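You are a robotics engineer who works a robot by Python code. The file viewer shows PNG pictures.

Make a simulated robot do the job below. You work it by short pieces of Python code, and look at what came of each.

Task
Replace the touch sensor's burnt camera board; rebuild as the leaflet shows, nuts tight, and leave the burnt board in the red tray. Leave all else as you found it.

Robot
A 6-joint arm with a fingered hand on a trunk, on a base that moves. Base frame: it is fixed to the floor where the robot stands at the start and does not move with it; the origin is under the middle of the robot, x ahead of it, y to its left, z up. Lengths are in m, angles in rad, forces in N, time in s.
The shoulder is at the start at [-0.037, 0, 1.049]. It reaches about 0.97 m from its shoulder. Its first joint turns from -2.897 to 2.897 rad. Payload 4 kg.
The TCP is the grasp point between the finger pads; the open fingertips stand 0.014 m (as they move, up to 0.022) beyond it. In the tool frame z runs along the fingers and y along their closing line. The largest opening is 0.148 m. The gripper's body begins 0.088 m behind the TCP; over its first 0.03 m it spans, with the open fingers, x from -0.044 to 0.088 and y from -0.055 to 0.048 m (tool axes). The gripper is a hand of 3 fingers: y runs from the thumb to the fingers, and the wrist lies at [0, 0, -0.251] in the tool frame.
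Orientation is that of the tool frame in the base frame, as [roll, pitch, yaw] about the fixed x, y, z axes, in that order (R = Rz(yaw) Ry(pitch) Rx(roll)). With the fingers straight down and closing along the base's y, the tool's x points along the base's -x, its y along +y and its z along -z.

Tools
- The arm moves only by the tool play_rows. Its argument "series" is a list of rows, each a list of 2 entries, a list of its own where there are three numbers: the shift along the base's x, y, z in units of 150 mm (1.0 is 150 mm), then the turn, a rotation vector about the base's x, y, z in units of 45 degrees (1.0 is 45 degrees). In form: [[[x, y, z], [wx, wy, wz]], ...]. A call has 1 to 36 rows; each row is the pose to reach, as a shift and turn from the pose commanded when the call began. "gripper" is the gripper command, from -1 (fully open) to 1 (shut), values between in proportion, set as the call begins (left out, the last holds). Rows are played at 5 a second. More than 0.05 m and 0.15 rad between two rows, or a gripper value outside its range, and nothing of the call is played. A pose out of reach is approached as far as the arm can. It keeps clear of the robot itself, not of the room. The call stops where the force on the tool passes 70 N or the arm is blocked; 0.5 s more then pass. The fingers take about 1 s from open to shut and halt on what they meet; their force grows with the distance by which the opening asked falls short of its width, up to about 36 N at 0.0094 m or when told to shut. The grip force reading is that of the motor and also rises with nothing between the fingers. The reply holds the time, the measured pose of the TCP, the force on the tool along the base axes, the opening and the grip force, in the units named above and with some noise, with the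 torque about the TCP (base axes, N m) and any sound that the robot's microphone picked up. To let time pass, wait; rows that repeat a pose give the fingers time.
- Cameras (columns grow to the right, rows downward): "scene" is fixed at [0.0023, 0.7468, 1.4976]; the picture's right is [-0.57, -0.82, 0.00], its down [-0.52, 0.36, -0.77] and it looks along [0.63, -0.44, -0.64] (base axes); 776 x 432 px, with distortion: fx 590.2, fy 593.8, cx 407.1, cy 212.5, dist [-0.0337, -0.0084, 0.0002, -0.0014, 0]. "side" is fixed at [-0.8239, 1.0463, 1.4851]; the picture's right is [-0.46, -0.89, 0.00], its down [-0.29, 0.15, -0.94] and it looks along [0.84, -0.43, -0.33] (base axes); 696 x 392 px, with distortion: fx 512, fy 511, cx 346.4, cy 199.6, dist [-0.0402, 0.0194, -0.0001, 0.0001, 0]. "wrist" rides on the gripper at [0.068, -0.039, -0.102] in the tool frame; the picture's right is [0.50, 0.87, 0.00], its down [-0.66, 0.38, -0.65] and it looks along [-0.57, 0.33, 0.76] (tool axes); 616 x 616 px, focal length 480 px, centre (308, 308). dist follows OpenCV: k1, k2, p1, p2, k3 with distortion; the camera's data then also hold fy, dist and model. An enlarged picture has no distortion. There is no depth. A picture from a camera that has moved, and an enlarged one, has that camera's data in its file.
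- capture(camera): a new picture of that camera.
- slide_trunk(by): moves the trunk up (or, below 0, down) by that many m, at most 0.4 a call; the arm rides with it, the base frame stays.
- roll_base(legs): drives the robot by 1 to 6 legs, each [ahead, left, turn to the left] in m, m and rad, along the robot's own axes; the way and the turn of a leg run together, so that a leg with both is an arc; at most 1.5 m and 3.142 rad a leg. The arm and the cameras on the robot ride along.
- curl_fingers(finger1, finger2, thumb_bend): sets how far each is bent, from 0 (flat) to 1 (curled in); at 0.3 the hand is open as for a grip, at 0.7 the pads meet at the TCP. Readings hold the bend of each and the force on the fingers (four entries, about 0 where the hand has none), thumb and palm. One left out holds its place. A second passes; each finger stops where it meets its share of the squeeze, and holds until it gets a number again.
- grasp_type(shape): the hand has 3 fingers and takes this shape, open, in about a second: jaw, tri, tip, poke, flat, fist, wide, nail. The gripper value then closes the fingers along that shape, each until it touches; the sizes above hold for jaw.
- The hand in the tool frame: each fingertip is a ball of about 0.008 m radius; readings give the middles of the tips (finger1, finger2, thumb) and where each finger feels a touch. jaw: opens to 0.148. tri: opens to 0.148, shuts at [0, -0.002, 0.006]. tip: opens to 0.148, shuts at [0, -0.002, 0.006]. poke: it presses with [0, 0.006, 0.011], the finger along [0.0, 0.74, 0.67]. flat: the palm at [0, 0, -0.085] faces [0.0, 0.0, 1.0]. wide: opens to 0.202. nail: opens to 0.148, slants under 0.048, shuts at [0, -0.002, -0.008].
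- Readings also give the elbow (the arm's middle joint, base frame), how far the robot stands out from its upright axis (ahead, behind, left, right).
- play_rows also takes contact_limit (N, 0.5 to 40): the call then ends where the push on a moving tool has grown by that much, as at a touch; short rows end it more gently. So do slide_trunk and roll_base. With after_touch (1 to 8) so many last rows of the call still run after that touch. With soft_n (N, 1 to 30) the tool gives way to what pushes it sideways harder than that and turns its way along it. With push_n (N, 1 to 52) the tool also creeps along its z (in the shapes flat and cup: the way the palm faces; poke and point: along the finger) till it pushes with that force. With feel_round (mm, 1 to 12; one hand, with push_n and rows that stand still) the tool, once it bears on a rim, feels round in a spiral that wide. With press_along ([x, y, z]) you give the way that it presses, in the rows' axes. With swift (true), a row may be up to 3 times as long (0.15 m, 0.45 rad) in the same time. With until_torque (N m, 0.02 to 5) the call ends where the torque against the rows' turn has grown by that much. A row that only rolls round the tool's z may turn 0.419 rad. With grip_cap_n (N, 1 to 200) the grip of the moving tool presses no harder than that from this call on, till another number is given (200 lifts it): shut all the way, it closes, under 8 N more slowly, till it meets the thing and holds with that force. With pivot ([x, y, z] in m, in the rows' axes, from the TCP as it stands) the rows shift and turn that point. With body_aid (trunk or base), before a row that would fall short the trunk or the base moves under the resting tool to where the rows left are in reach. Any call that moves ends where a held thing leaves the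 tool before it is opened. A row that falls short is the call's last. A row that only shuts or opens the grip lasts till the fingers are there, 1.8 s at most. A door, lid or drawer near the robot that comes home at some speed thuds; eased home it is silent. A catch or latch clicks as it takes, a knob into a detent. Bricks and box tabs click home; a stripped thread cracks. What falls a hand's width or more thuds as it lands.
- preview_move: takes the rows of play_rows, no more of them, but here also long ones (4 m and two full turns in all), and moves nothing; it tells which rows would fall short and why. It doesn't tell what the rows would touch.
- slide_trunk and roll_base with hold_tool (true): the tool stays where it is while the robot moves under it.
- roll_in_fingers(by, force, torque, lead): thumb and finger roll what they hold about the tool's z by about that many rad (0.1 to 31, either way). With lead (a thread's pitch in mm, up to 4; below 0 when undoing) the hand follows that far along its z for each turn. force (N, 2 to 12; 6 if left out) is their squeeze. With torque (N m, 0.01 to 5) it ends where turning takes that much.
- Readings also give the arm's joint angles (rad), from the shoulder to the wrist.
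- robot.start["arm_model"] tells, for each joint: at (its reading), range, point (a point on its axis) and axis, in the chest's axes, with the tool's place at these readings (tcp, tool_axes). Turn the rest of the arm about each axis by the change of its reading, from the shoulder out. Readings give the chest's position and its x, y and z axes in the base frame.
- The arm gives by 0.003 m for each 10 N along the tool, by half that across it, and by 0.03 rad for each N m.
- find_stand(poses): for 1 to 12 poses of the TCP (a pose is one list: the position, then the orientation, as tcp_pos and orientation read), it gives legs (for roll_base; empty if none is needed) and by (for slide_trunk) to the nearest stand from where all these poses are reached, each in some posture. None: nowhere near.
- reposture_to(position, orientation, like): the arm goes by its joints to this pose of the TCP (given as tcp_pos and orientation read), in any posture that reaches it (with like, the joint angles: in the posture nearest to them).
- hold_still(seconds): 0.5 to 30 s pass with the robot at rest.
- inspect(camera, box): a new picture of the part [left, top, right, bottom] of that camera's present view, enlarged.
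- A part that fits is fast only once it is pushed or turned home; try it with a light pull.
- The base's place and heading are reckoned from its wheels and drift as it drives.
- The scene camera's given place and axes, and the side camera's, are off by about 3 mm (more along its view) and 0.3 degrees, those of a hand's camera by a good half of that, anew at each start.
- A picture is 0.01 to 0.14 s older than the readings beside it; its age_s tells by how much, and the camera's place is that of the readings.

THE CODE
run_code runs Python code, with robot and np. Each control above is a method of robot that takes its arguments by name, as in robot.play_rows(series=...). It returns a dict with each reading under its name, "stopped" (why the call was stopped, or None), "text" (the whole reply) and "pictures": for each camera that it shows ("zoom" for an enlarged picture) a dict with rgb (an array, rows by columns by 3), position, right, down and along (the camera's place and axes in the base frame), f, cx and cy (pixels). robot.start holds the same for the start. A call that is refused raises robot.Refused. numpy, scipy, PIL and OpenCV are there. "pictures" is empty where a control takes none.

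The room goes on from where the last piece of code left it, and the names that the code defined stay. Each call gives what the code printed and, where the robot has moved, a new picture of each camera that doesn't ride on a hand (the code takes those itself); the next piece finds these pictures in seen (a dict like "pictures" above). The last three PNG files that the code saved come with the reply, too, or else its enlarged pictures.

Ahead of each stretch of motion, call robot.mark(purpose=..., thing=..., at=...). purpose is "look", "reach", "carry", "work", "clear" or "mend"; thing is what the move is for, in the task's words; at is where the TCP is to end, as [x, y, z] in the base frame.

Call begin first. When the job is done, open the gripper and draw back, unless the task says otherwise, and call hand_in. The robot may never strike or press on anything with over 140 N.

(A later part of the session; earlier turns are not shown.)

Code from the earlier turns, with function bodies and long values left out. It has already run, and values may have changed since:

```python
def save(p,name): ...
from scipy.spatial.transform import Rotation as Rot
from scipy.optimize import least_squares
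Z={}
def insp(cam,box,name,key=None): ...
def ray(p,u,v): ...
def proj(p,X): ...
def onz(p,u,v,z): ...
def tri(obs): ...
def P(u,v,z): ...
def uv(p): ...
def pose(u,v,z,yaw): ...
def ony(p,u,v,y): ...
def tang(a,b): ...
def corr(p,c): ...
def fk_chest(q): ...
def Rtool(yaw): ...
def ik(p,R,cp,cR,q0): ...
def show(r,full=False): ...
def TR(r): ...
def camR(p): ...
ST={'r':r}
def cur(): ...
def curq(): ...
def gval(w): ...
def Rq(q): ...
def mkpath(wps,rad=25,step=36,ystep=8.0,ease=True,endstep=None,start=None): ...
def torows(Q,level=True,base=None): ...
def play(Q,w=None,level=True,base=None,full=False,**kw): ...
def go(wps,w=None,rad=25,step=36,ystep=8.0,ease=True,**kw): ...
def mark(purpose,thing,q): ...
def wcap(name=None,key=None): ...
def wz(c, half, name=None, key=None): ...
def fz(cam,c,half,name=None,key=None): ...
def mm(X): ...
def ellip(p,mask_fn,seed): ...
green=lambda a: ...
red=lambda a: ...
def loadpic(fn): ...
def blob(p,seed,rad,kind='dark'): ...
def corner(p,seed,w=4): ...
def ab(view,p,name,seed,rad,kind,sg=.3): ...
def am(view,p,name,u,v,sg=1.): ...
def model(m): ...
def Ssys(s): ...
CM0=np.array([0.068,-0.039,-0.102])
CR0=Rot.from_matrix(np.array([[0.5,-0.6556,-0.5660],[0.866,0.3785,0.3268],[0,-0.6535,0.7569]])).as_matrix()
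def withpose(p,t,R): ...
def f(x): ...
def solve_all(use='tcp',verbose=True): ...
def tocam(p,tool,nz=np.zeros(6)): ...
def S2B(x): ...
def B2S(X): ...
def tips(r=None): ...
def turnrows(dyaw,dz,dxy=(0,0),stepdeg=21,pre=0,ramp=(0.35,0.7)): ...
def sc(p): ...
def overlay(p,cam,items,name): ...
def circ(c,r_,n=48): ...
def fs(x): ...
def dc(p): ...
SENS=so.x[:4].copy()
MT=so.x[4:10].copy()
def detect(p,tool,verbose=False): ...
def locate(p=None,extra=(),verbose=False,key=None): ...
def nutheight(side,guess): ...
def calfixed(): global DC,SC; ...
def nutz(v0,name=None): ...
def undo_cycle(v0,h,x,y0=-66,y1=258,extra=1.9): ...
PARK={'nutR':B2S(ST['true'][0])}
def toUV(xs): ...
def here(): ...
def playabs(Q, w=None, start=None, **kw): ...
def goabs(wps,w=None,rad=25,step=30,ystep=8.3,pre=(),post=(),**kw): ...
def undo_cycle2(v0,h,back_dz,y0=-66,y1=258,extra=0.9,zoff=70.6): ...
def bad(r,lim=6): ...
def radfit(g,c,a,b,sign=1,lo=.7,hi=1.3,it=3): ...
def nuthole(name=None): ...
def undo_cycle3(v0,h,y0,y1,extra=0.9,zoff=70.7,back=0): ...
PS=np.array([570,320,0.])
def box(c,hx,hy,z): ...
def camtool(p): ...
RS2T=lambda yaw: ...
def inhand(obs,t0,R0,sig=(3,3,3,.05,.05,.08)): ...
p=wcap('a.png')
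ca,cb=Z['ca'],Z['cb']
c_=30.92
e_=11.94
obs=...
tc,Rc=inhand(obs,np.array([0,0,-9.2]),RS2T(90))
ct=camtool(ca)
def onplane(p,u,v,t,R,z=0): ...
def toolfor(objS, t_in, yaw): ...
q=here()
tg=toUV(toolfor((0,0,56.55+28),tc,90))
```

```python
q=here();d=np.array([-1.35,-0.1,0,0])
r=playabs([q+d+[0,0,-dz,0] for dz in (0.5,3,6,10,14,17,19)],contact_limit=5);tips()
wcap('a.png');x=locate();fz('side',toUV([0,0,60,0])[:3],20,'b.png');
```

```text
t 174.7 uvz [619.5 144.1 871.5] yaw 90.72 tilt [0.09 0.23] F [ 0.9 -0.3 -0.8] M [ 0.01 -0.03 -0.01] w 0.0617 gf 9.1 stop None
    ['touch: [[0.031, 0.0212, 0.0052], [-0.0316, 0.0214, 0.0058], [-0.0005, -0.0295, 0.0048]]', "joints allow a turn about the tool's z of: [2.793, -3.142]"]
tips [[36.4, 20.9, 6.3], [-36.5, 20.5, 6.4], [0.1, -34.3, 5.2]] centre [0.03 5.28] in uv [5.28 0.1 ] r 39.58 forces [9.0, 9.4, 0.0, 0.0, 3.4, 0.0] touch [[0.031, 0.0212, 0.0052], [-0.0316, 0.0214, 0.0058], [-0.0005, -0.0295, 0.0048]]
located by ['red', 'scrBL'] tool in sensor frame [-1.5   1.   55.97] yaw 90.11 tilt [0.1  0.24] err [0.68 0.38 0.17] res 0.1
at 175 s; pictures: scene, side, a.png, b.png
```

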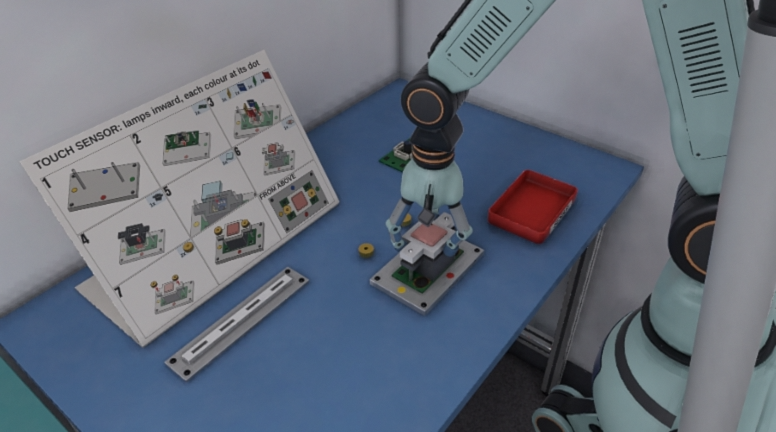

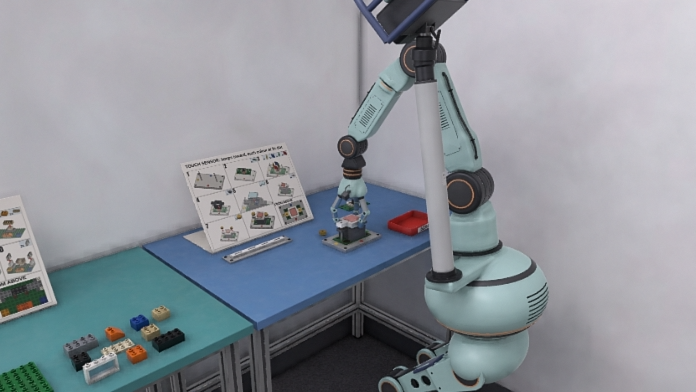

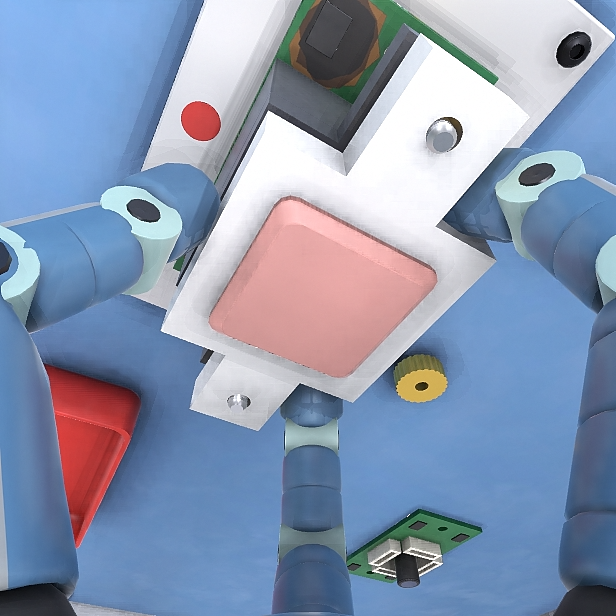

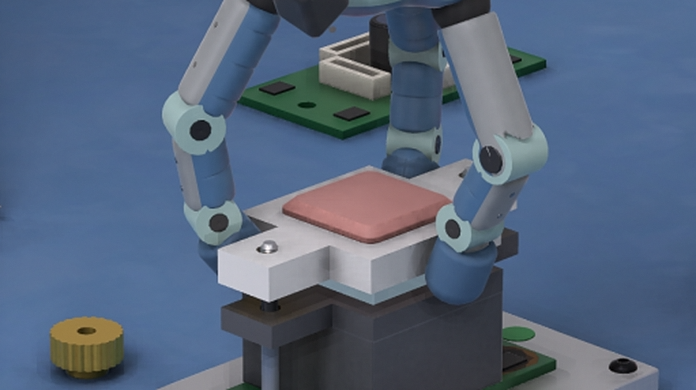

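```python
q=here()
r=playabs([q+[0,0,-dz,0] for dz in (2.5,5,7,8.5,9.5)],contact_limit=5);tips()
wcap();x=locate()
q=here();tg=toUV([0,0,33,90])
mark('mend','housing: grip it lower, with window and cover on it',tg)
r=playabs([q,q,q+(tg-q)*.15,q+(tg-q)*.55,q+(tg-q)*.9,tg],w=80);tips()
wcap('a.png');x=locate();fz('side',toUV([0,0,45,0])[:3],20,'b.png');fz('scene',toUV([0,0,45,0])[:3],45,'c.png');
```

```text
t 176.1 uvz [620.2 143.7 862.7] yaw 90.72 tilt [0.2  0.23] F [-0.9 -0.8  1.2] M [-0.02 -0.03 -0.03] w 0.0618 gf 9.1 stop None
    ['touch: [[0.0299, 0.0207, 0.0062], [-0.0321, 0.0206, 0.0067], [-0.0003, -0.0288, 0.0055]]', "joints allow a turn about the tool's z of: [2.793, -3.142]"]
tips [[36.4, 20.9, 6.3], [-36.5, 20.5, 6.4], [0.1, -34.3, 5.2]] centre [0.03 5.28] in uv [5.28 0.1 ] r 39.58 forces [9.1, 9.6, 0.0, 0.0, 3.3, 0.0] touch [[0.0299, 0.0207, 0.0062], [-0.0321, 0.0206, 0.0067], [-0.0003, -0.0288, 0.0055]]
located by ['red', 'scrBL'] tool in sensor frame [-1.17  0.53 47.32] yaw 90.13 tilt [0.2  0.24] err [0.31 0.34 0.33] res 0.1
t 178.3 uvz [620.9 142.1 848.1] yaw 90.32 tilt [0.09 0.29] F [ 0.5  0.5 -0.2] M [-0.03 -0.02  0.  ] w 0.08 gf 0.1 stop None
    ["joints allow a turn about the tool's z of: [2.793, -3.142]"]
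tips [[42.1, 24.0, 6.0], [-41.7, 23.8, 5.7], [0.5, -47.5, 6.2]] centre [0.26 0.49] in uv [0.49 0.26] r 47.99 forces [0.0, 0.0, 0.1, 0.0, 0.1, 0.1] touch None
located by ['red', 'scrFR'] tool in sensor frame [-0.37 -0.77 31.71] yaw 89.51 tilt [0.11 0.32] err [ 0.49  0.63 -0.68] res 0.1
at 178 s; pictures: scene, side, a.png, b.png, c.png
```

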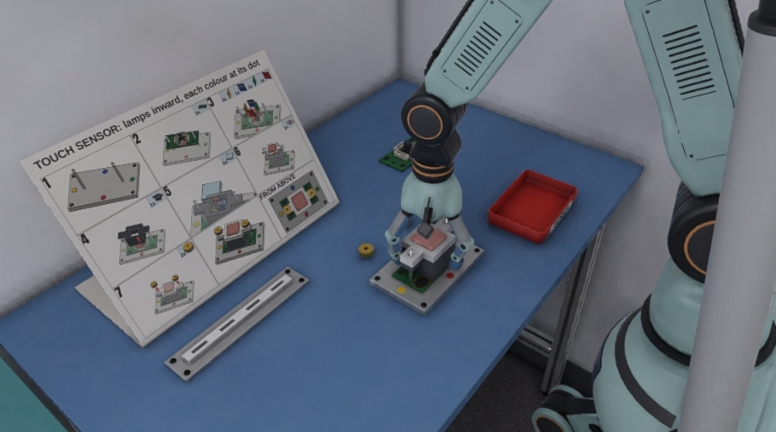

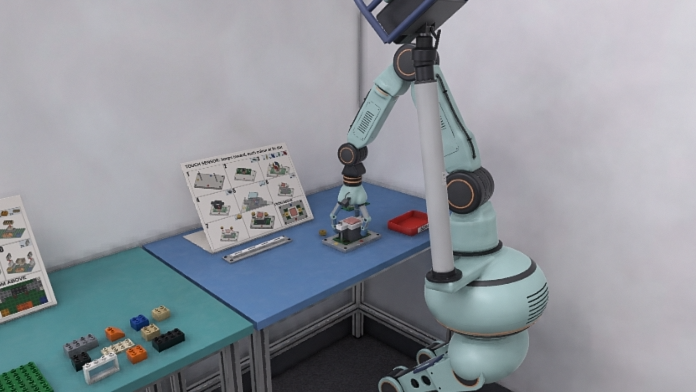

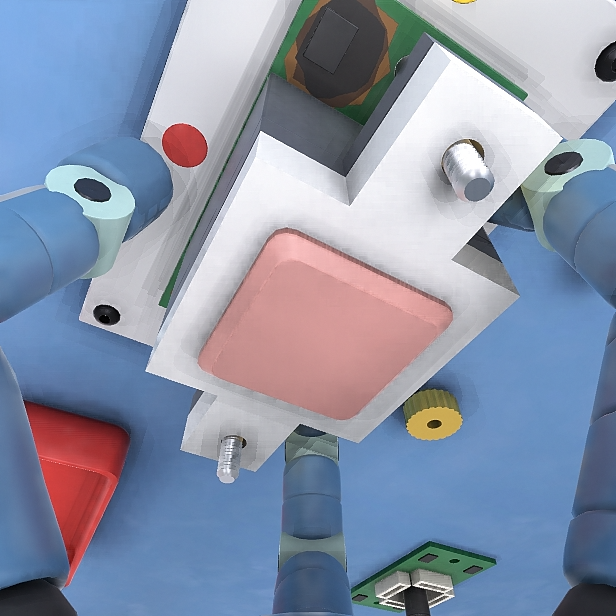

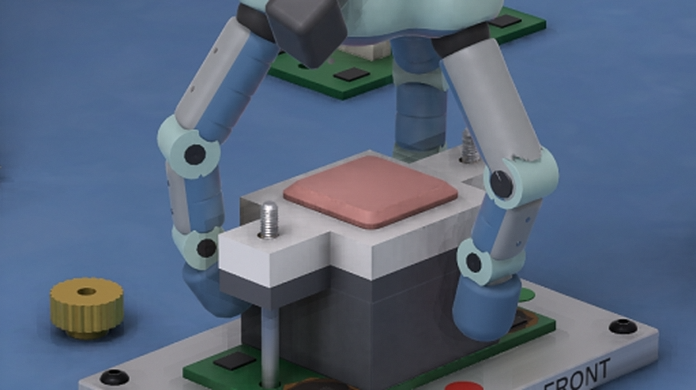

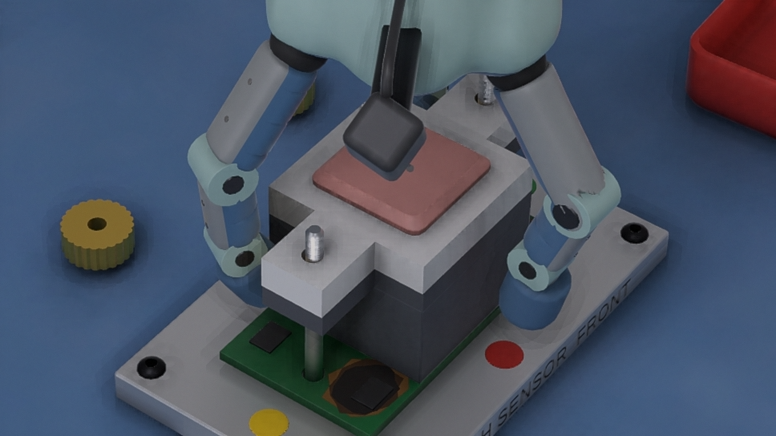

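```python
q=here();tg=toUV([-0.5,0,32,90])
r=playabs([tg]*7,w=0,grip_cap_n=9);tips();wcap(None,'stack5');x=locate()
mark('carry','housing with window and cover: set aside',(PS[0],PS[1],834))
q=here()
if min(r['finger forces'][i] for i in(0,1,4))>2:
    r=playabs([q+[0,0,dz,0] for dz in (1,3.5,8,14,21,29,38,46,52)]);tips()
wcap('a.png','stack6');x=locate();fz('side',toUV([0,0,55,0])[:3],25,'b.png');fz('scene',toUV([0,0,45,0])[:3],45,'c.png');
```

```text
t 179.8 uvz [620.6 143.5 847.5] yaw 90.83 tilt [0.14 0.4 ] F [-0.6  0.2 -0.6] M [0.   0.   0.02] w 0.0609 gf 8.6 stop None
    ['mean force: [-0.45, -0.16, 0.23]', 'touch: [[0.0314, 0.0202, 0.0058], [-0.0306, 0.0195, 0.006], [-0.0002, -0.0289, 0.0051]]', "joints allow a turn about the tool's z of: [2.793, -3.142]"]
tips [[36.5, 20.4, 6.4], [-35.6, 20.0, 5.6], [-0.4, -33.8, 5.0]] centre [0.53 5.23] in uv [5.22 0.61] r 39.04 forces [6.2, 5.9, 0.0, 0.0, 7.0, 0.0] touch [[0.0314, 0.0202, 0.0058], [-0.0306, 0.0195, 0.006], [-0.0002, -0.0289, 0.0051]]
located by ['red', 'scrFR'] tool in sensor frame [-0.89 -0.53 31.65] yaw 89.92 tilt [0.15 0.42] err [ 0.27 -0.49 -0.14] res 0.2
t 182.0 uvz [621.1 143.9 899.5] yaw 90.83 tilt [0.14 0.4 ] F [-0.6  0.2 -1. ] M [0.01 0.02 0.  ] w 0.0606 gf 8.7 stop None
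    ['touch: [[0.031, 0.0199, 0.0061], [-0.0303, 0.0204, 0.0059], [0.0004, -0.0292, 0.0052]]', "joints allow a turn about the tool's z of: [2.793, -3.142]"]
tips [[36.5, 20.4, 6.4], [-35.6, 20.0, 5.6], [-0.4, -33.8, 5.0]] centre [0.53 5.23] in uv [5.22 0.61] r 39.04 forces [6.5, 6.3, 0.1, 0.1, 6.8, 0.0] touch [[0.031, 0.0199, 0.0061], [-0.0303, 0.0204, 0.0059], [0.0004, -0.0292, 0.0052]]
located by ['red', 'scrBL'] tool in sensor frame [-1.29  0.73 83.09] yaw 90.10 tilt [0.11 0.4 ] err [-0.72  0.31 -0.7 ] res 0.1
at 182 s; pictures: scene, side, a.png, b.png, c.png
```

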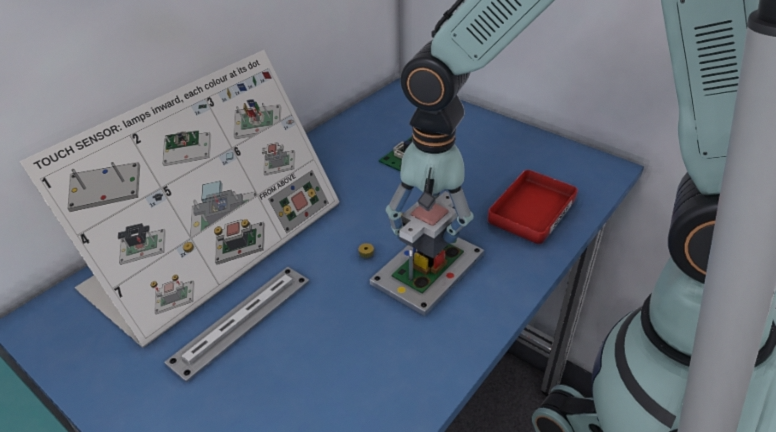

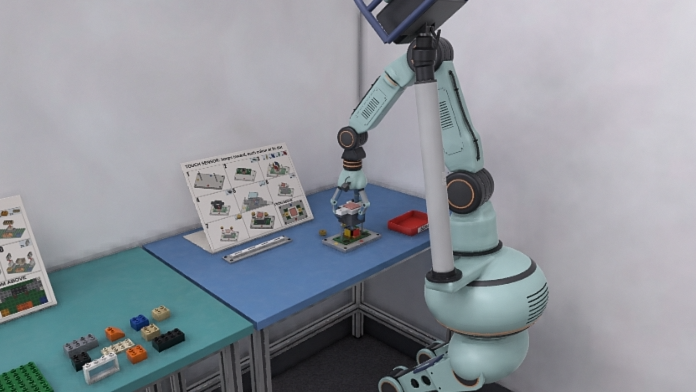

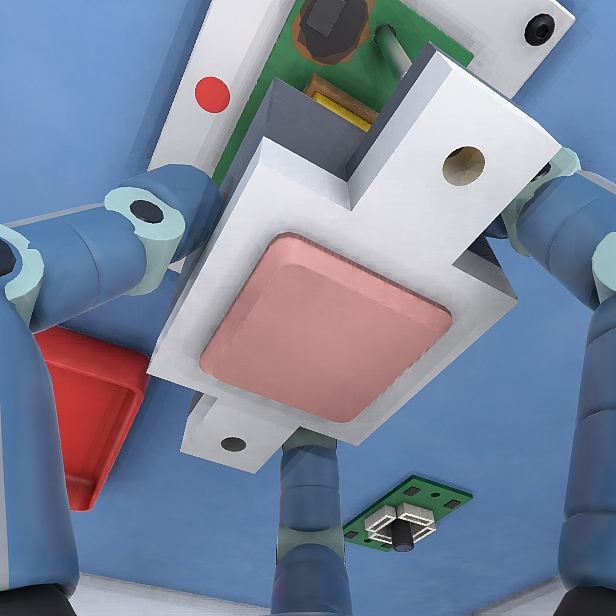

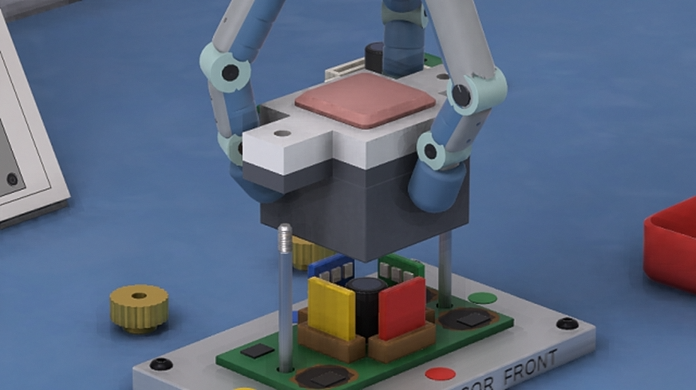

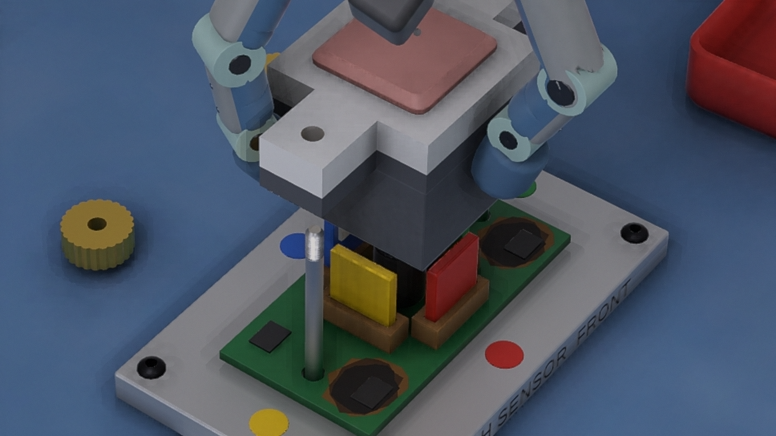

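```python
q=here()
r=goabs([(q[0],q[1],942,q[3]),(PS[0],PS[1],930,q[3]),(PS[0],PS[1],838,q[3])],rad=20,step=20);tips()
if not bad(r,4):
    q=curq();r=play([q+[0,0,-dz,0] for dz in (2.5,4,5,6,7,8,9)],level=False,contact_limit=3);tips();ST['true']=cur()
wcap('a.png','stack7');locate(verbose=True)
fz('side',curq()[:3],22,'b.png');fz('side',(622,143,840),15,'c.png','open_d');
```

```text
t 185.8 uvz [568.6 320.9 839.6] yaw 90.83 tilt [0.03 0.29] F [ 0.5  0.6 -0.3] M [0.01 0.01 0.  ] w 0.0607 gf 8.9 stop None
    ['touch: [[0.0315, 0.0195, 0.0049], [-0.0309, 0.0199, 0.0062], [-0.0002, -0.028, 0.0052]]', "joints allow a turn about the tool's z of: [2.094, -3.84]"]
tips [[36.5, 20.4, 6.4], [-35.6, 20.0, 5.6], [-0.4, -33.8, 5.0]] centre [0.53 5.23] in uv [5.22 0.61] r 39.04 forces [6.7, 5.8, 0.0, 0.0, 6.5, 0.1] touch [[0.0315, 0.0195, 0.0049], [-0.0309, 0.0199, 0.0062], [-0.0002, -0.028, 0.0052]]
t 187.4 uvz [568.5 319.5 829.9] yaw 90.83 tilt [0.14 0.29] F [ 0.1 -0.6  0.9] M [-0.01  0.03  0.03] w 0.0608 gf 9.1 stop None
    ['touch: [[0.031, 0.0206, 0.0056], [-0.0306, 0.0199, 0.0045], [0.0007, -0.0286, 0.0039]]', "joints allow a turn about the tool's z of: [2.094, -3.84]"]
tips [[36.5, 20.4, 6.4], [-35.6, 20.0, 5.6], [-0.4, -33.8, 5.0]] centre [0.53 5.23] in uv [5.22 0.61] r 39.04 forces [7.1, 6.7, 0.1, 0.0, 6.6, 0.0] touch [[0.031, 0.0206, 0.0056], [-0.0306, 0.0199, 0.0045], [0.0007, -0.0286, 0.0039]]
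red [-1.2 -3.7] [1.04 1.01] True
scrFL [-7.2 -4.6] [2.1  2.06] False
scrFR [-1.1 -2.7] [1.52 0.99] False
scrBL [-0.9 -3.2] [1.25 1.  ] False
scrBR [5.2 0.6] [4.02 1.67] False
located by ['red'] tool in sensor frame [-50.27 176.31  15.36] yaw 90.23 tilt [0.15 0.19] err [ 0.46 -0.41  1.16] res 0.1
at 187 s; pictures: scene, side, a.png, b.png, c.png
```

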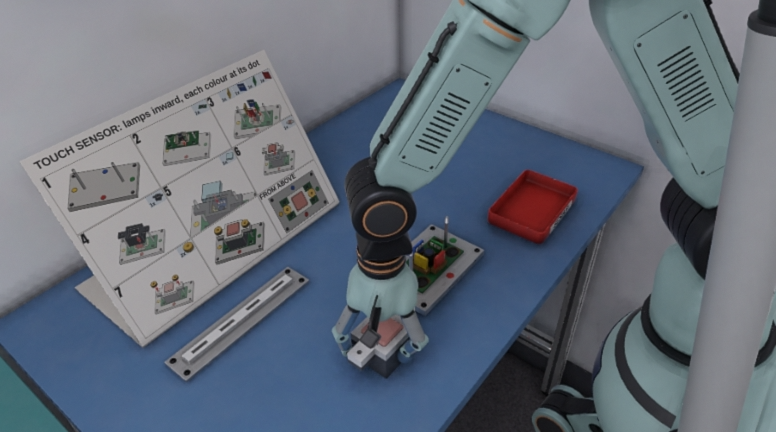

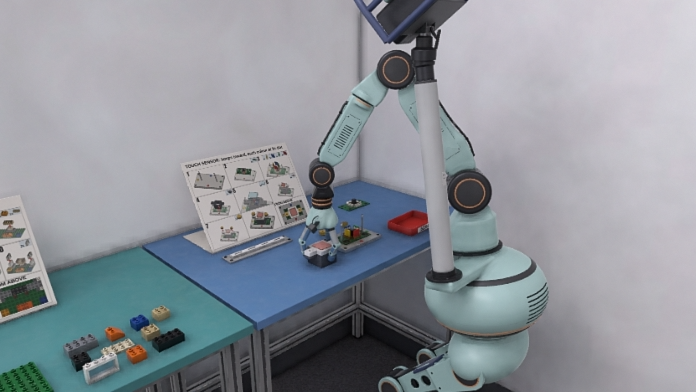

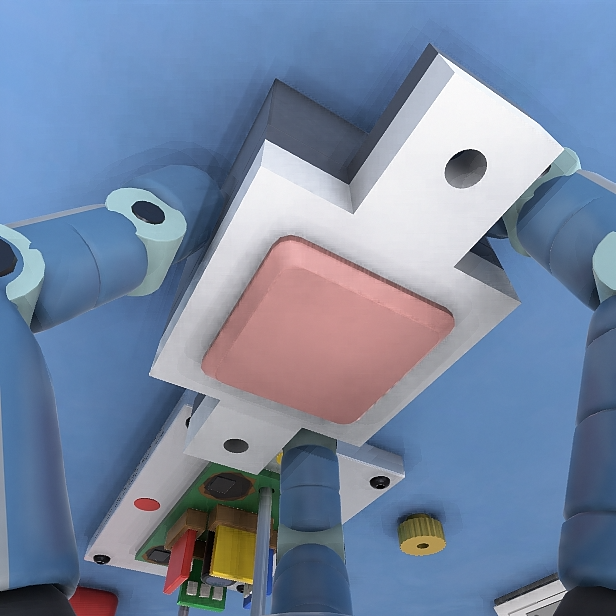

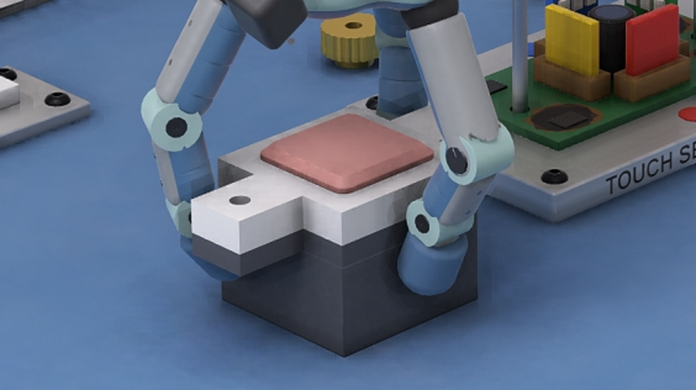

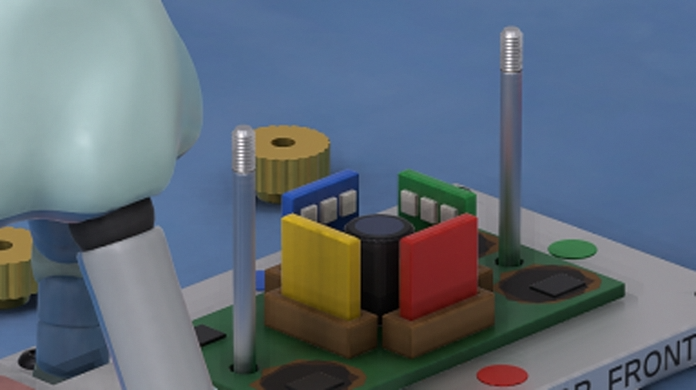

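```python
PARK['stack']=np.r_[B2S(ST['true'][0]),90.1]
z=dc(Z['open_d'])
def f(x):
    hw,ri,ro,zt=x
    o=[((hw,ro,zt),282,218),((-hw,ro,zt),352,241),((-hw,ri,zt),360,237),((hw,ri,zt),291,214),((-ro,hw,zt),408,240),((-ro,-hw,zt),477,218),((-ri,hw,zt),400,236),((-ri,-hw,zt),469,214),
       ((ri,-hw,zt),358,173),((ro,-hw,zt),351,169.5),((ri,hw,zt),290,196),((hw,-ri,zt),399,173),((hw,-ro,zt),407,170),((-hw,-ri,zt),467,196)]
    return np.concatenate([proj(z,S2B(X))-[u+.5,v+.5] for X,u,v in o])
so=least_squares(f,[12,19,23,35]);print(so.x,so.fun.round(1))
for n,(X,v) in dict(lens=((0,0),226),stud=((0,48),126),sock=((-15,26),329),sockb=((-15,26),358)).items():
    hs=np.arange(0,80,.1);pp=proj(z,S2B([[X[0],X[1],h] for h in hs]));i=np.argmin(abs(pp[:,1]-v));print(n,hs[i],pp[i])
wz((215,545),70,'a.png','cardsw');fz('side',(622,143,845),9,'b.png');
```

```text
[12.0278 19.3648 22.1716 33.7806] [ 2.6 -2.   1.1  1.1  1.   2.   1.5 -1.   2.9  2.   0.5 -2.3  2.8  2.9  0.4 -1.3  1.1 -1.1  0.3 -0.5  2.5  1.3  0.8 -1.1  0.5 -1.1  1.3  1. ]
lens 28.200000000000003 [381.1041 226.0055]
stud 68.8 [245.1265 126.0352]
sock 12.5 [351.2207 329.1358]
sockb 4.7 [351.1662 357.9546]
at 187 s; pictures: a.png, b.png
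```

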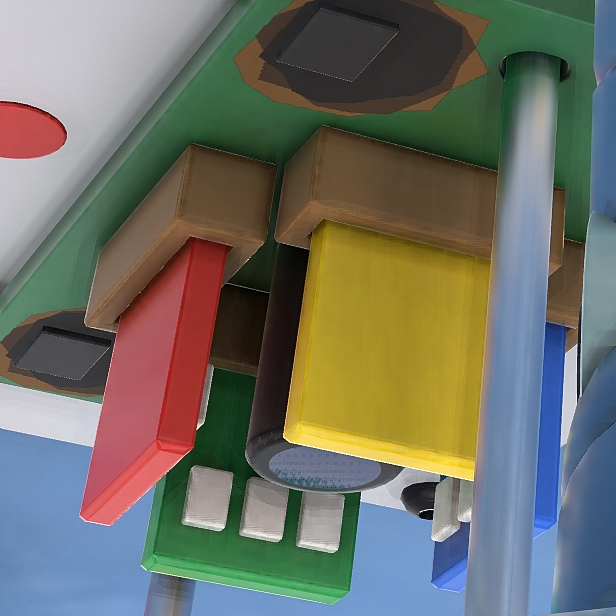

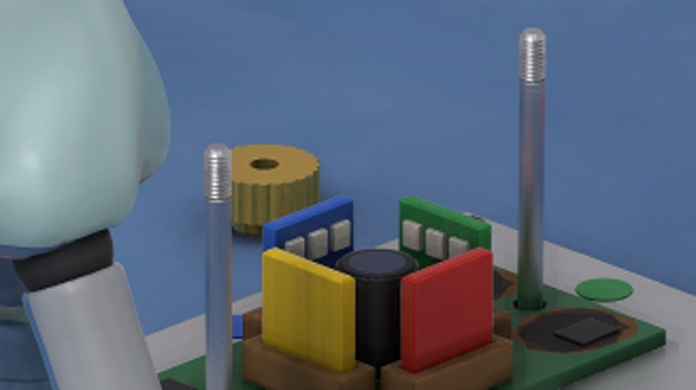

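```python
q=here()
mark('clear','housing with window and cover',(q[0],q[1],895))
r=playabs([q,q,q+[0,0,3,0],q+[0,0,14,0],q+[0,0,32,0],q+[0,0,52,0],q+[0,0,64,0]],w=92)
wcap(None,'stack8')
tg=toUV([-10.5,0,88,150])
mark('reach','red lamp board',toUV([-10.5,0,31,150]))
r=goabs([(q[0]+10,q[1]-40,915,q[3]+15),tg],w=42,rad=30,step=28,grip_cap_n=8)
wcap();x=locate(key='r0')
r=robot.curl_fingers(finger1=0.59,finger2=0.12,thumb_bend=0.59);ST['r']=r;show(r);tips();print(r['bend'])
wcap('a.png');x=locate(verbose=True);fz('scene',toUV([0,0,100,0])[:3],75,'c.png');fz('side',toUV([0,0,100,0])[:3],40,'b.png');
```

```text
t 190.0 uvz [569.6 320.1 894.5] yaw 90.83 tilt [0.2 0.4] F [-0.3  0.8 -0.4] M [ 0.01 -0.   -0.01] w 0.0929 gf 0.1 stop None
    ["joints allow a turn about the tool's z of: [2.094, -3.84]"]
t 192.2 uvz [612.  144.5 903.1] yaw 150.76 tilt [-0.26  0.25] F [-0.8  0.1 -0.3] M [0.02 0.   0.02] w 0.0436 gf 0.1 stop None
    ["joints allow a turn about the tool's z of: [3.84, -2.094]"]
located by ['red', 'green', 'scrFL', 'scrFR'] tool in sensor frame [-9.32  1.96 86.4 ] yaw 149.64 tilt [-0.3   0.38] err [ 0.38  0.8  -0.99] res 0.6
t 193.4 uvz [611.9 144.8 903.2] yaw 150.65 tilt [-0.22  0.08] F [-0.9  0.1  0.2] M [-0.02 -0.04 -0.02] w 0.0343 gf 0.0 stop None
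tips [[24.9, 15.2, 6.3], [-42.5, 24.3, 6.3], [-0.5, -27.6, 5.5]] centre [-10.49   7.26] in uv [12.7   1.19] r 36.27 forces [0.0, 0.0, 0.0, 0.0, 0.1, 0.0] touch None
[0.59, 0.47, 0.59]
red [ 0.4 -2.9] [1.02 1.02] True
green [-1.3 -1.9] [1.02 1.01] True
blue [ 0.1 -0.1] [0.82 1.83] False
yellow [ 2.1 -3.1] [0.91 0.96] False
scrFL [ 2.3 -2.4] [1.04 1.02] True
scrFR [-1.7 -3.6] [1.03 1.02] True
located by ['red', 'green', 'scrFL', 'scrFR'] tool in sensor frame [-8.63  1.28 86.48] yaw 149.98 tilt [-0.18  0.1 ] err [ 1.11 -0.09 -1.02] res 0.2
at 193 s; pictures: scene, side, a.png, c.png, b.png
```

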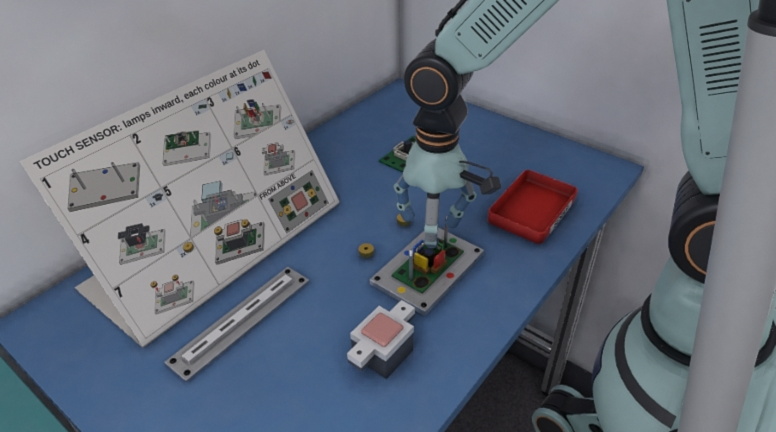

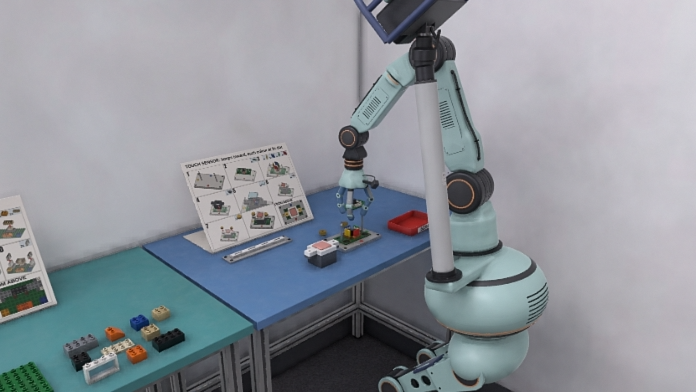

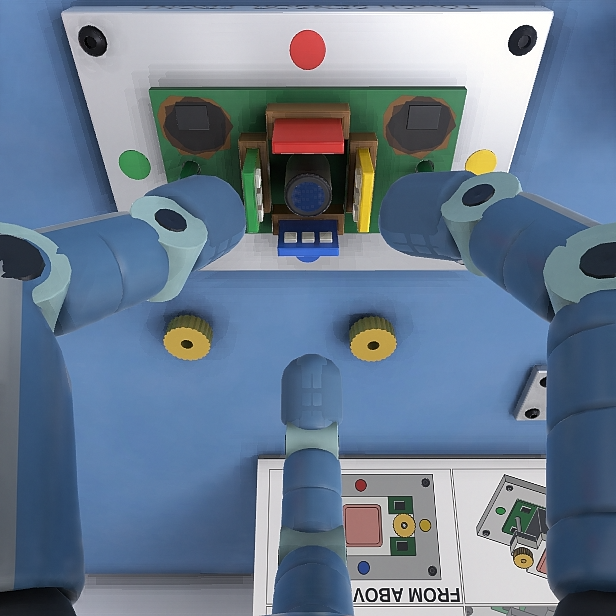

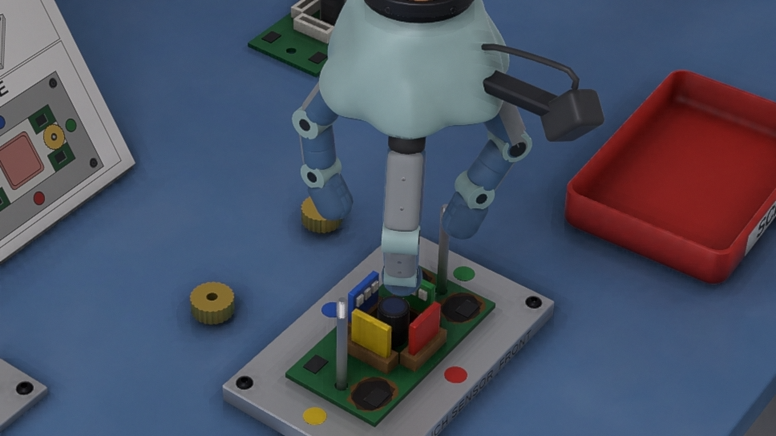

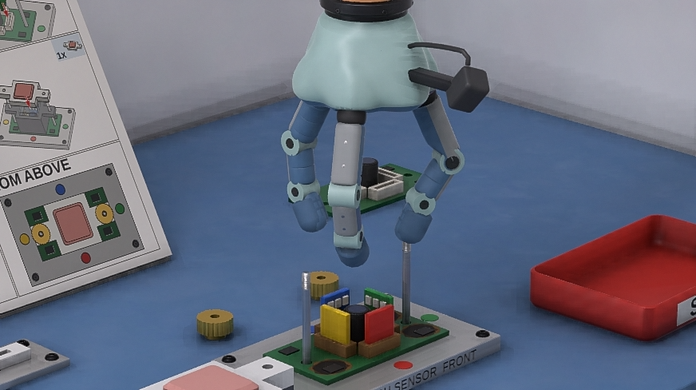

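```python
wcap('a.png','r1');x=locate(key='r1');wz((308,170),85,'b.png','r1z');fz('scene',toUV([0,0,100,0])[:3],75,'c.png');
```

```text
located by ['red', 'green', 'scrFL', 'scrFR'] tool in sensor frame [-8.64  1.29 86.48] yaw 149.97 tilt [-0.18  0.1 ] err [ 1.11 -0.08 -1.01] res 0.2
at 193 s; pictures: a.png, b.png, c.png
```

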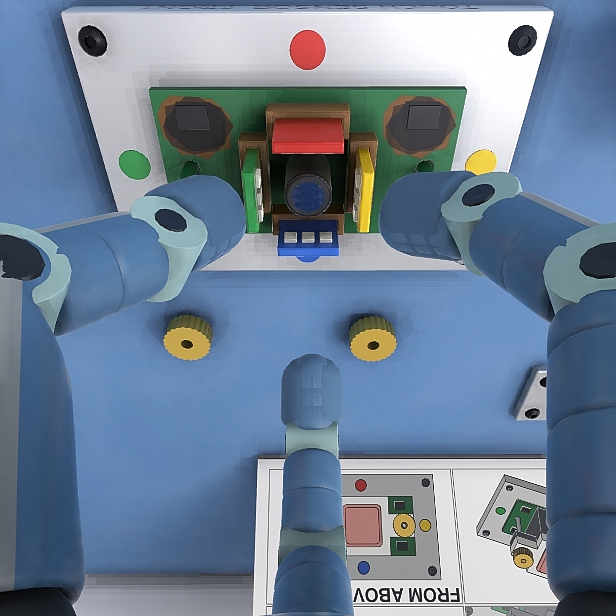

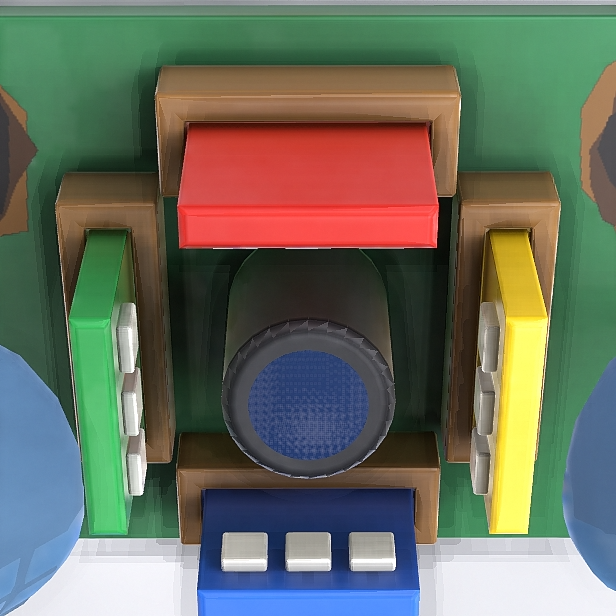

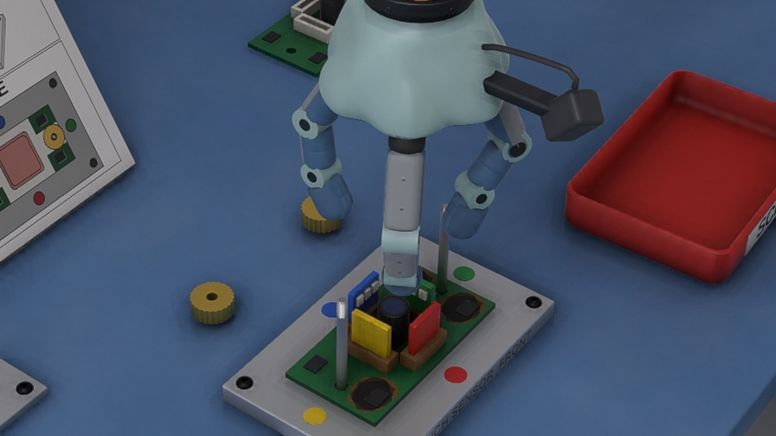

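```python
c=tocam(Z['r1z'],Z['r1z']['tool'],ST['nz'])
def onS(cam,u,v,z): return B2S(onz(cam,u+.5,v+.5,(SENS[2]+z)/1000))
for n,(u,v,z_) in dict(redTL=(178,206,33.8),redTR=(438,206,33.8),redBL=(179,247,33.8),redBR=(437,247,33.8),grnA=(69,319,33.8),grnB=(110,319,33.8),grnC=(88,533,33.8),grnD=(128,533,33.8),yelA=(505,318,33.8),yelB=(547,318,33.8),yelC=(488,533,33.8),yelD=(528,533,33.8),bluA=(197,590,33.8),bluB=(419,590,33.8),
   lensL=(222,399,28),lensR=(395,399,28),slotRL=(185,121,12.4),slotRR=(432,121,12.4),sockRL=(156,97,12.4),sockRR=(461,97,12.4),sockRLi=(160,197,12.4),slotGa=(84,228,12.4),slotGb=(130,228,12.4),slotYa=(486,228,12.4),slotYb=(532,228,12.4),slotBa=(201,488,12.4),slotBb=(415,488,12.4),brd=(300,15,3.4)).items():
    print(n,onS(c,u,v,z_).round(2))
```

```text
redTL [-22.87 -11.81  33.8 ]
redTR [-22.83  11.9   33.8 ]
redBL [-19.02 -11.91  33.8 ]
redBR [-18.97  12.    33.8 ]
grnA [-11.96 -22.73  33.8 ]
grnB [-11.95 -18.83  33.8 ]
grnC [ 11.69 -22.89  33.8 ]
grnD [ 11.7  -18.73  33.8 ]
yelA [-11.97  18.81  33.8 ]
yelB [-11.97  22.81  33.8 ]
yelC [11.79 18.77 33.8 ]
yelD [11.81 22.94 33.8 ]
bluA [ 18.78 -11.84  33.8 ]
bluB [18.84 11.87 33.8 ]
lensL [-0.57 -8.74 28.  ]
lensR [-0.53  8.93 28.  ]
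slotRL [-23.11 -12.25  12.4 ]
slotRR [-23.06  12.56  12.4 ]
sockRL [-25.46 -15.03  12.4 ]
sockRR [-25.41  15.34  12.4 ]
sockRLi [-15.39 -15.2   12.4 ]
slotGa [-12.12 -23.33  12.4 ]
slotGb [-12.11 -18.52  12.4 ]
slotYa [-12.04  18.71  12.4 ]
slotYb [-12.03  23.53  12.4 ]
slotBa [ 18.84 -12.36  12.4 ]
slotBb [18.9 12.5 12.4]
brd [-30.58  -0.68   3.4 ]
at 193 s; pictures: none, as the robot has not moved
```

```python
q=here();tg=toUV([-10.5,0,31,150])
r=goabs([(tg[0],tg[1],q[2]-25,tg[3]),tg],rad=15,step=15);tips();print(r['bend'])
wcap('a.png','r2');x=locate(key='r2');fz('scene',toUV([0,0,35,0])[:3],35,'c.png');wz((312,250),110,'b.png');
```

```text
t 195.1 uvz [611.4 143.6 847.2] yaw 150.65 tilt [-0.16  0.19] F [-0.1 -0.2 -0.2] M [-0.02 -0.02  0.01] w 0.0343 gf 0.1 stop None
    ["joints allow a turn about the tool's z of: [3.84, -2.094]"]
tips [[24.9, 15.2, 6.3], [-71.2, 40.8, 0.5], [-0.5, -27.6, 5.5]] centre [-26.19  16.58] in uv [30.96  1.62] r 51.11 forces [0.0, 0.0, 0.1, 0.0, 0.0, 0.0] touch None
[0.59, 0.31, 0.59]
located by ['red', 'scrFR'] tool in sensor frame [-11.16  -0.56  32.23] yaw 149.97 tilt [-0.18  0.14] err [-0.8  -0.79  0.74] res 0.2
at 195 s; pictures: scene, side, a.png, c.png, b.png
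```

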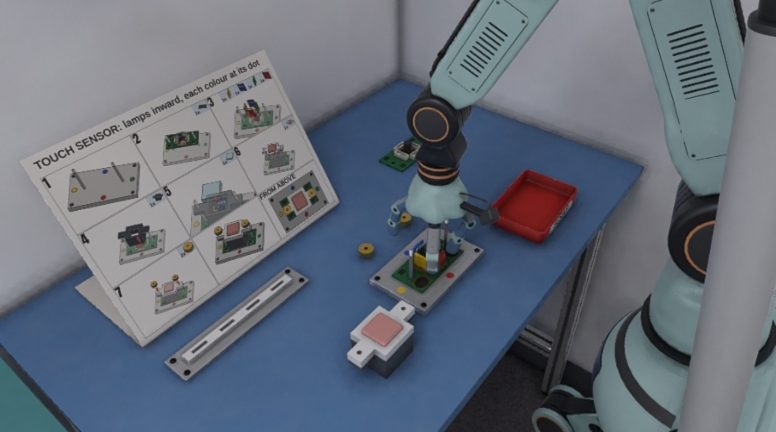

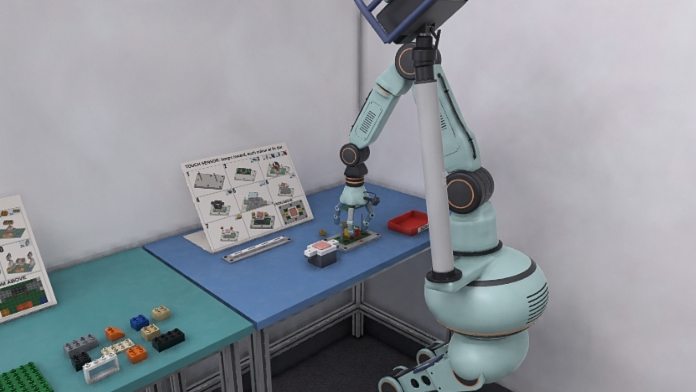

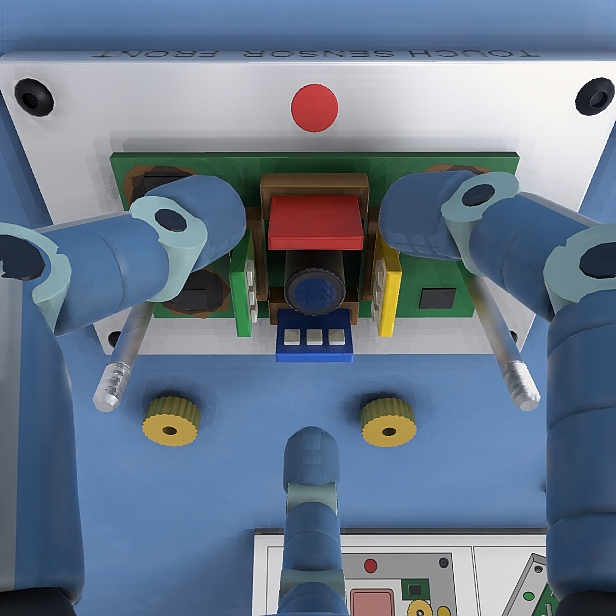

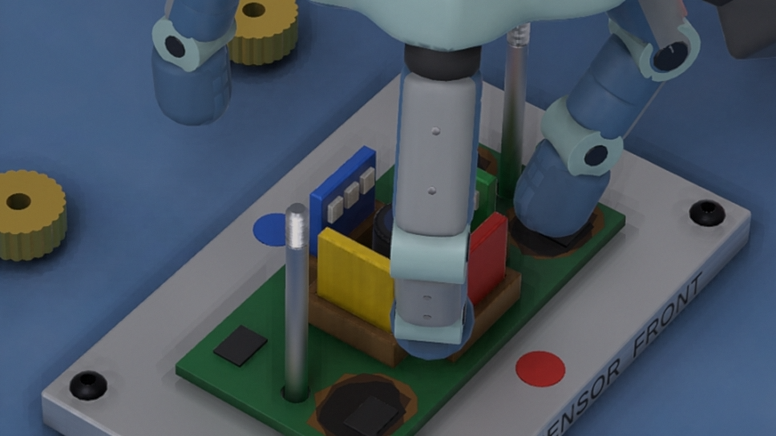

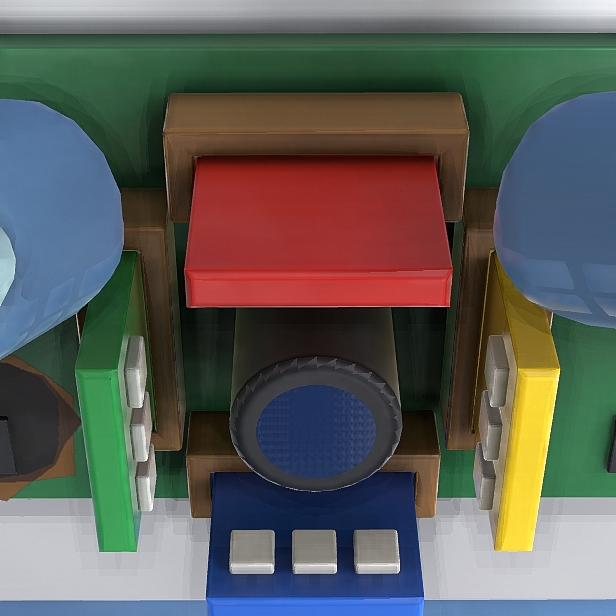

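```python
tg=toUV([-10.7,0,30.5,150])
r=playabs([tg,tg])
r=robot.curl_fingers(finger1=0.68,thumb_bend=0.68);ST['r']=r;show(r);tips();print(r['bend'])
wcap('a.png','r3');x=locate();fz('scene',toUV([0,0,35,0])[:3],50,'c.png');wz((312,250),110,'b.png','r3z');
```

```text
t 196.0 uvz [610.8 143.8 845.7] yaw 150.65 tilt [-0.22  0.08] F [-0.4  0.4  0.4] M [-0.02 -0.02 -0.01] w 0.0343 gf 0.1 stop None
    ["joints allow a turn about the tool's z of: [3.84, -2.094]"]
t 197.3 uvz [610.4 143.4 846. ] yaw 150.65 tilt [-0.22  0.08] F [ 0.  -2.5  1.8] M [0. 0. 0.] w 0.0218 gf 3.0 stop None
tips [[20.1, 12.2, 9.0], [-82.7, 47.0, -2.3], [0.0, -19.3, 8.5]] centre [-33.18  24.04] in uv [40.71  4.69] r 54.58 forces [1.9, 0.0, 0.0, 0.1, 3.9, 0.1] touch [[0.0157, 0.0074, 0.0084], None, [0.0022, -0.0135, 0.0081]]
[0.61, 0.19, 0.66]
located by ['red', 'scrFR'] tool in sensor frame [-10.57   0.42  30.18] yaw 149.96 tilt [-0.2   0.09] err [ 0.69  0.43 -0.12] res 0.1
at 197 s; pictures: scene, side, a.png, c.png, b.png
```

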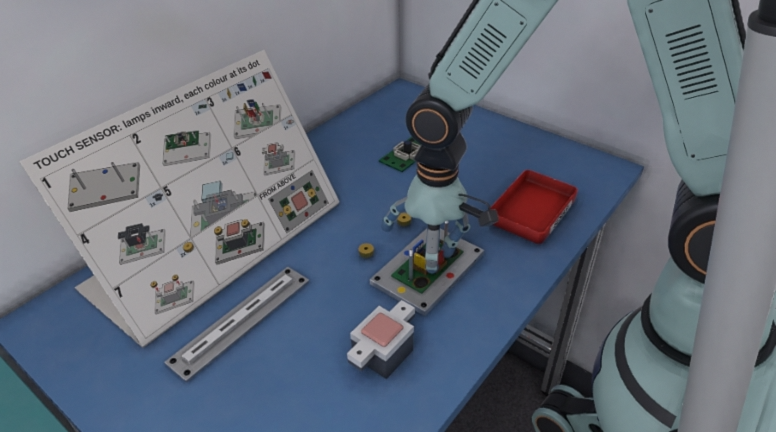

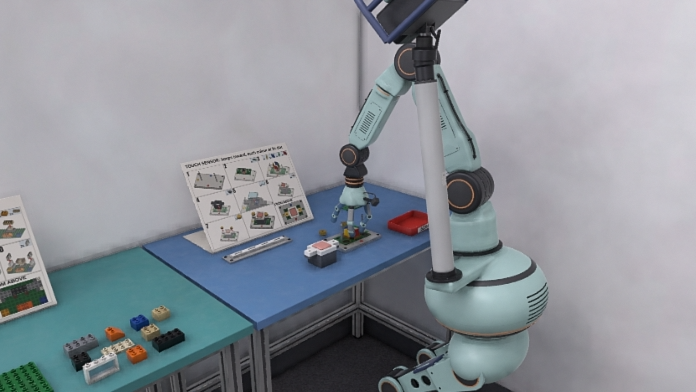

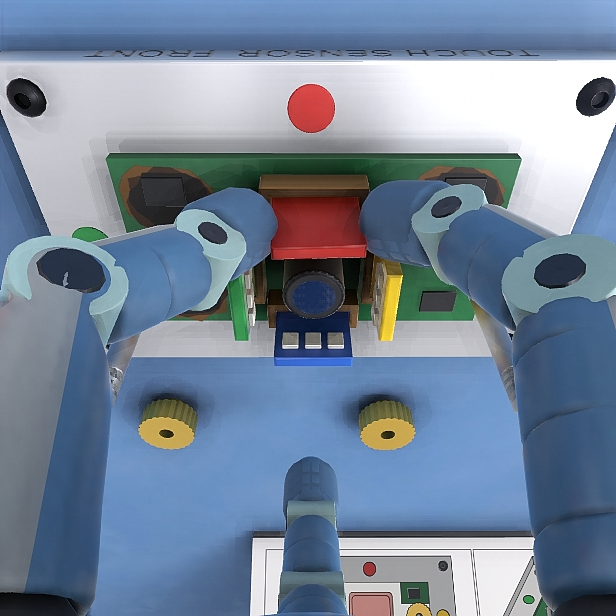

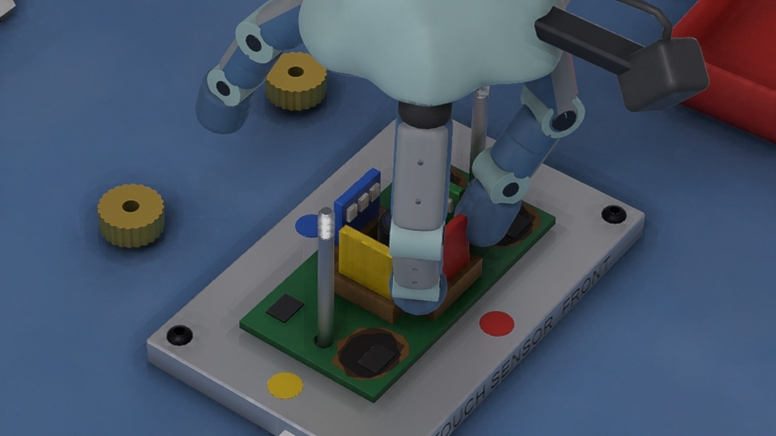

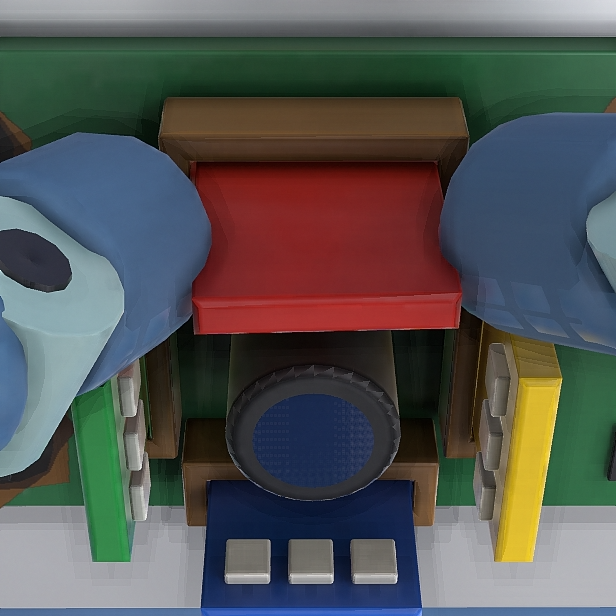

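```python
mark('carry','red lamp board: to the rack',(783,325,848))
q=here()
r=playabs([q+[0,0,dz,0] for dz in (0.5,1.5,2.7,4)]);tips();print(r['bend'])
wcap('a.png','r4');x=locate();fz('side',toUV([0,0,25,0])[:3],12,'c.png');wz((312,250),110,'b.png','r4z');
```

```text
t 198.5 uvz [610.6 141.1 848.9] yaw 150.65 tilt [-0.22  0.08] F [-1.2 -3.6 -1.2] M [-0.04 -0.02  0.03] w 0.0208 gf 4.6 stop None
    ['touch: [[0.0166, 0.0082, 0.0091], -, [0.0025, -0.011, 0.0075]]', "joints allow a turn about the tool's z of: [3.84, -2.094]"]
tips [[19.0, 14.6, 10.3], [-85.1, 48.3, -3.4], [-1.0, -16.5, 7.3]] centre [-34.49  27.02] in uv [43.3   6.64] r 54.91 forces [3.6, 0.0, 0.0, 0.1, 5.7, 0.1] touch [[0.0166, 0.0082, 0.0091], None, [0.0025, -0.011, 0.0075]]
[0.6, 0.16, 0.67]
located by ['red', 'scrFR'] tool in sensor frame [-10.94  -0.86  32.85] yaw 150.00 tilt [-0.21  0.1 ] err [ 0.22  1.39 -0.35] res 0.1
at 199 s; pictures: scene, side, a.png, c.png, b.png
```

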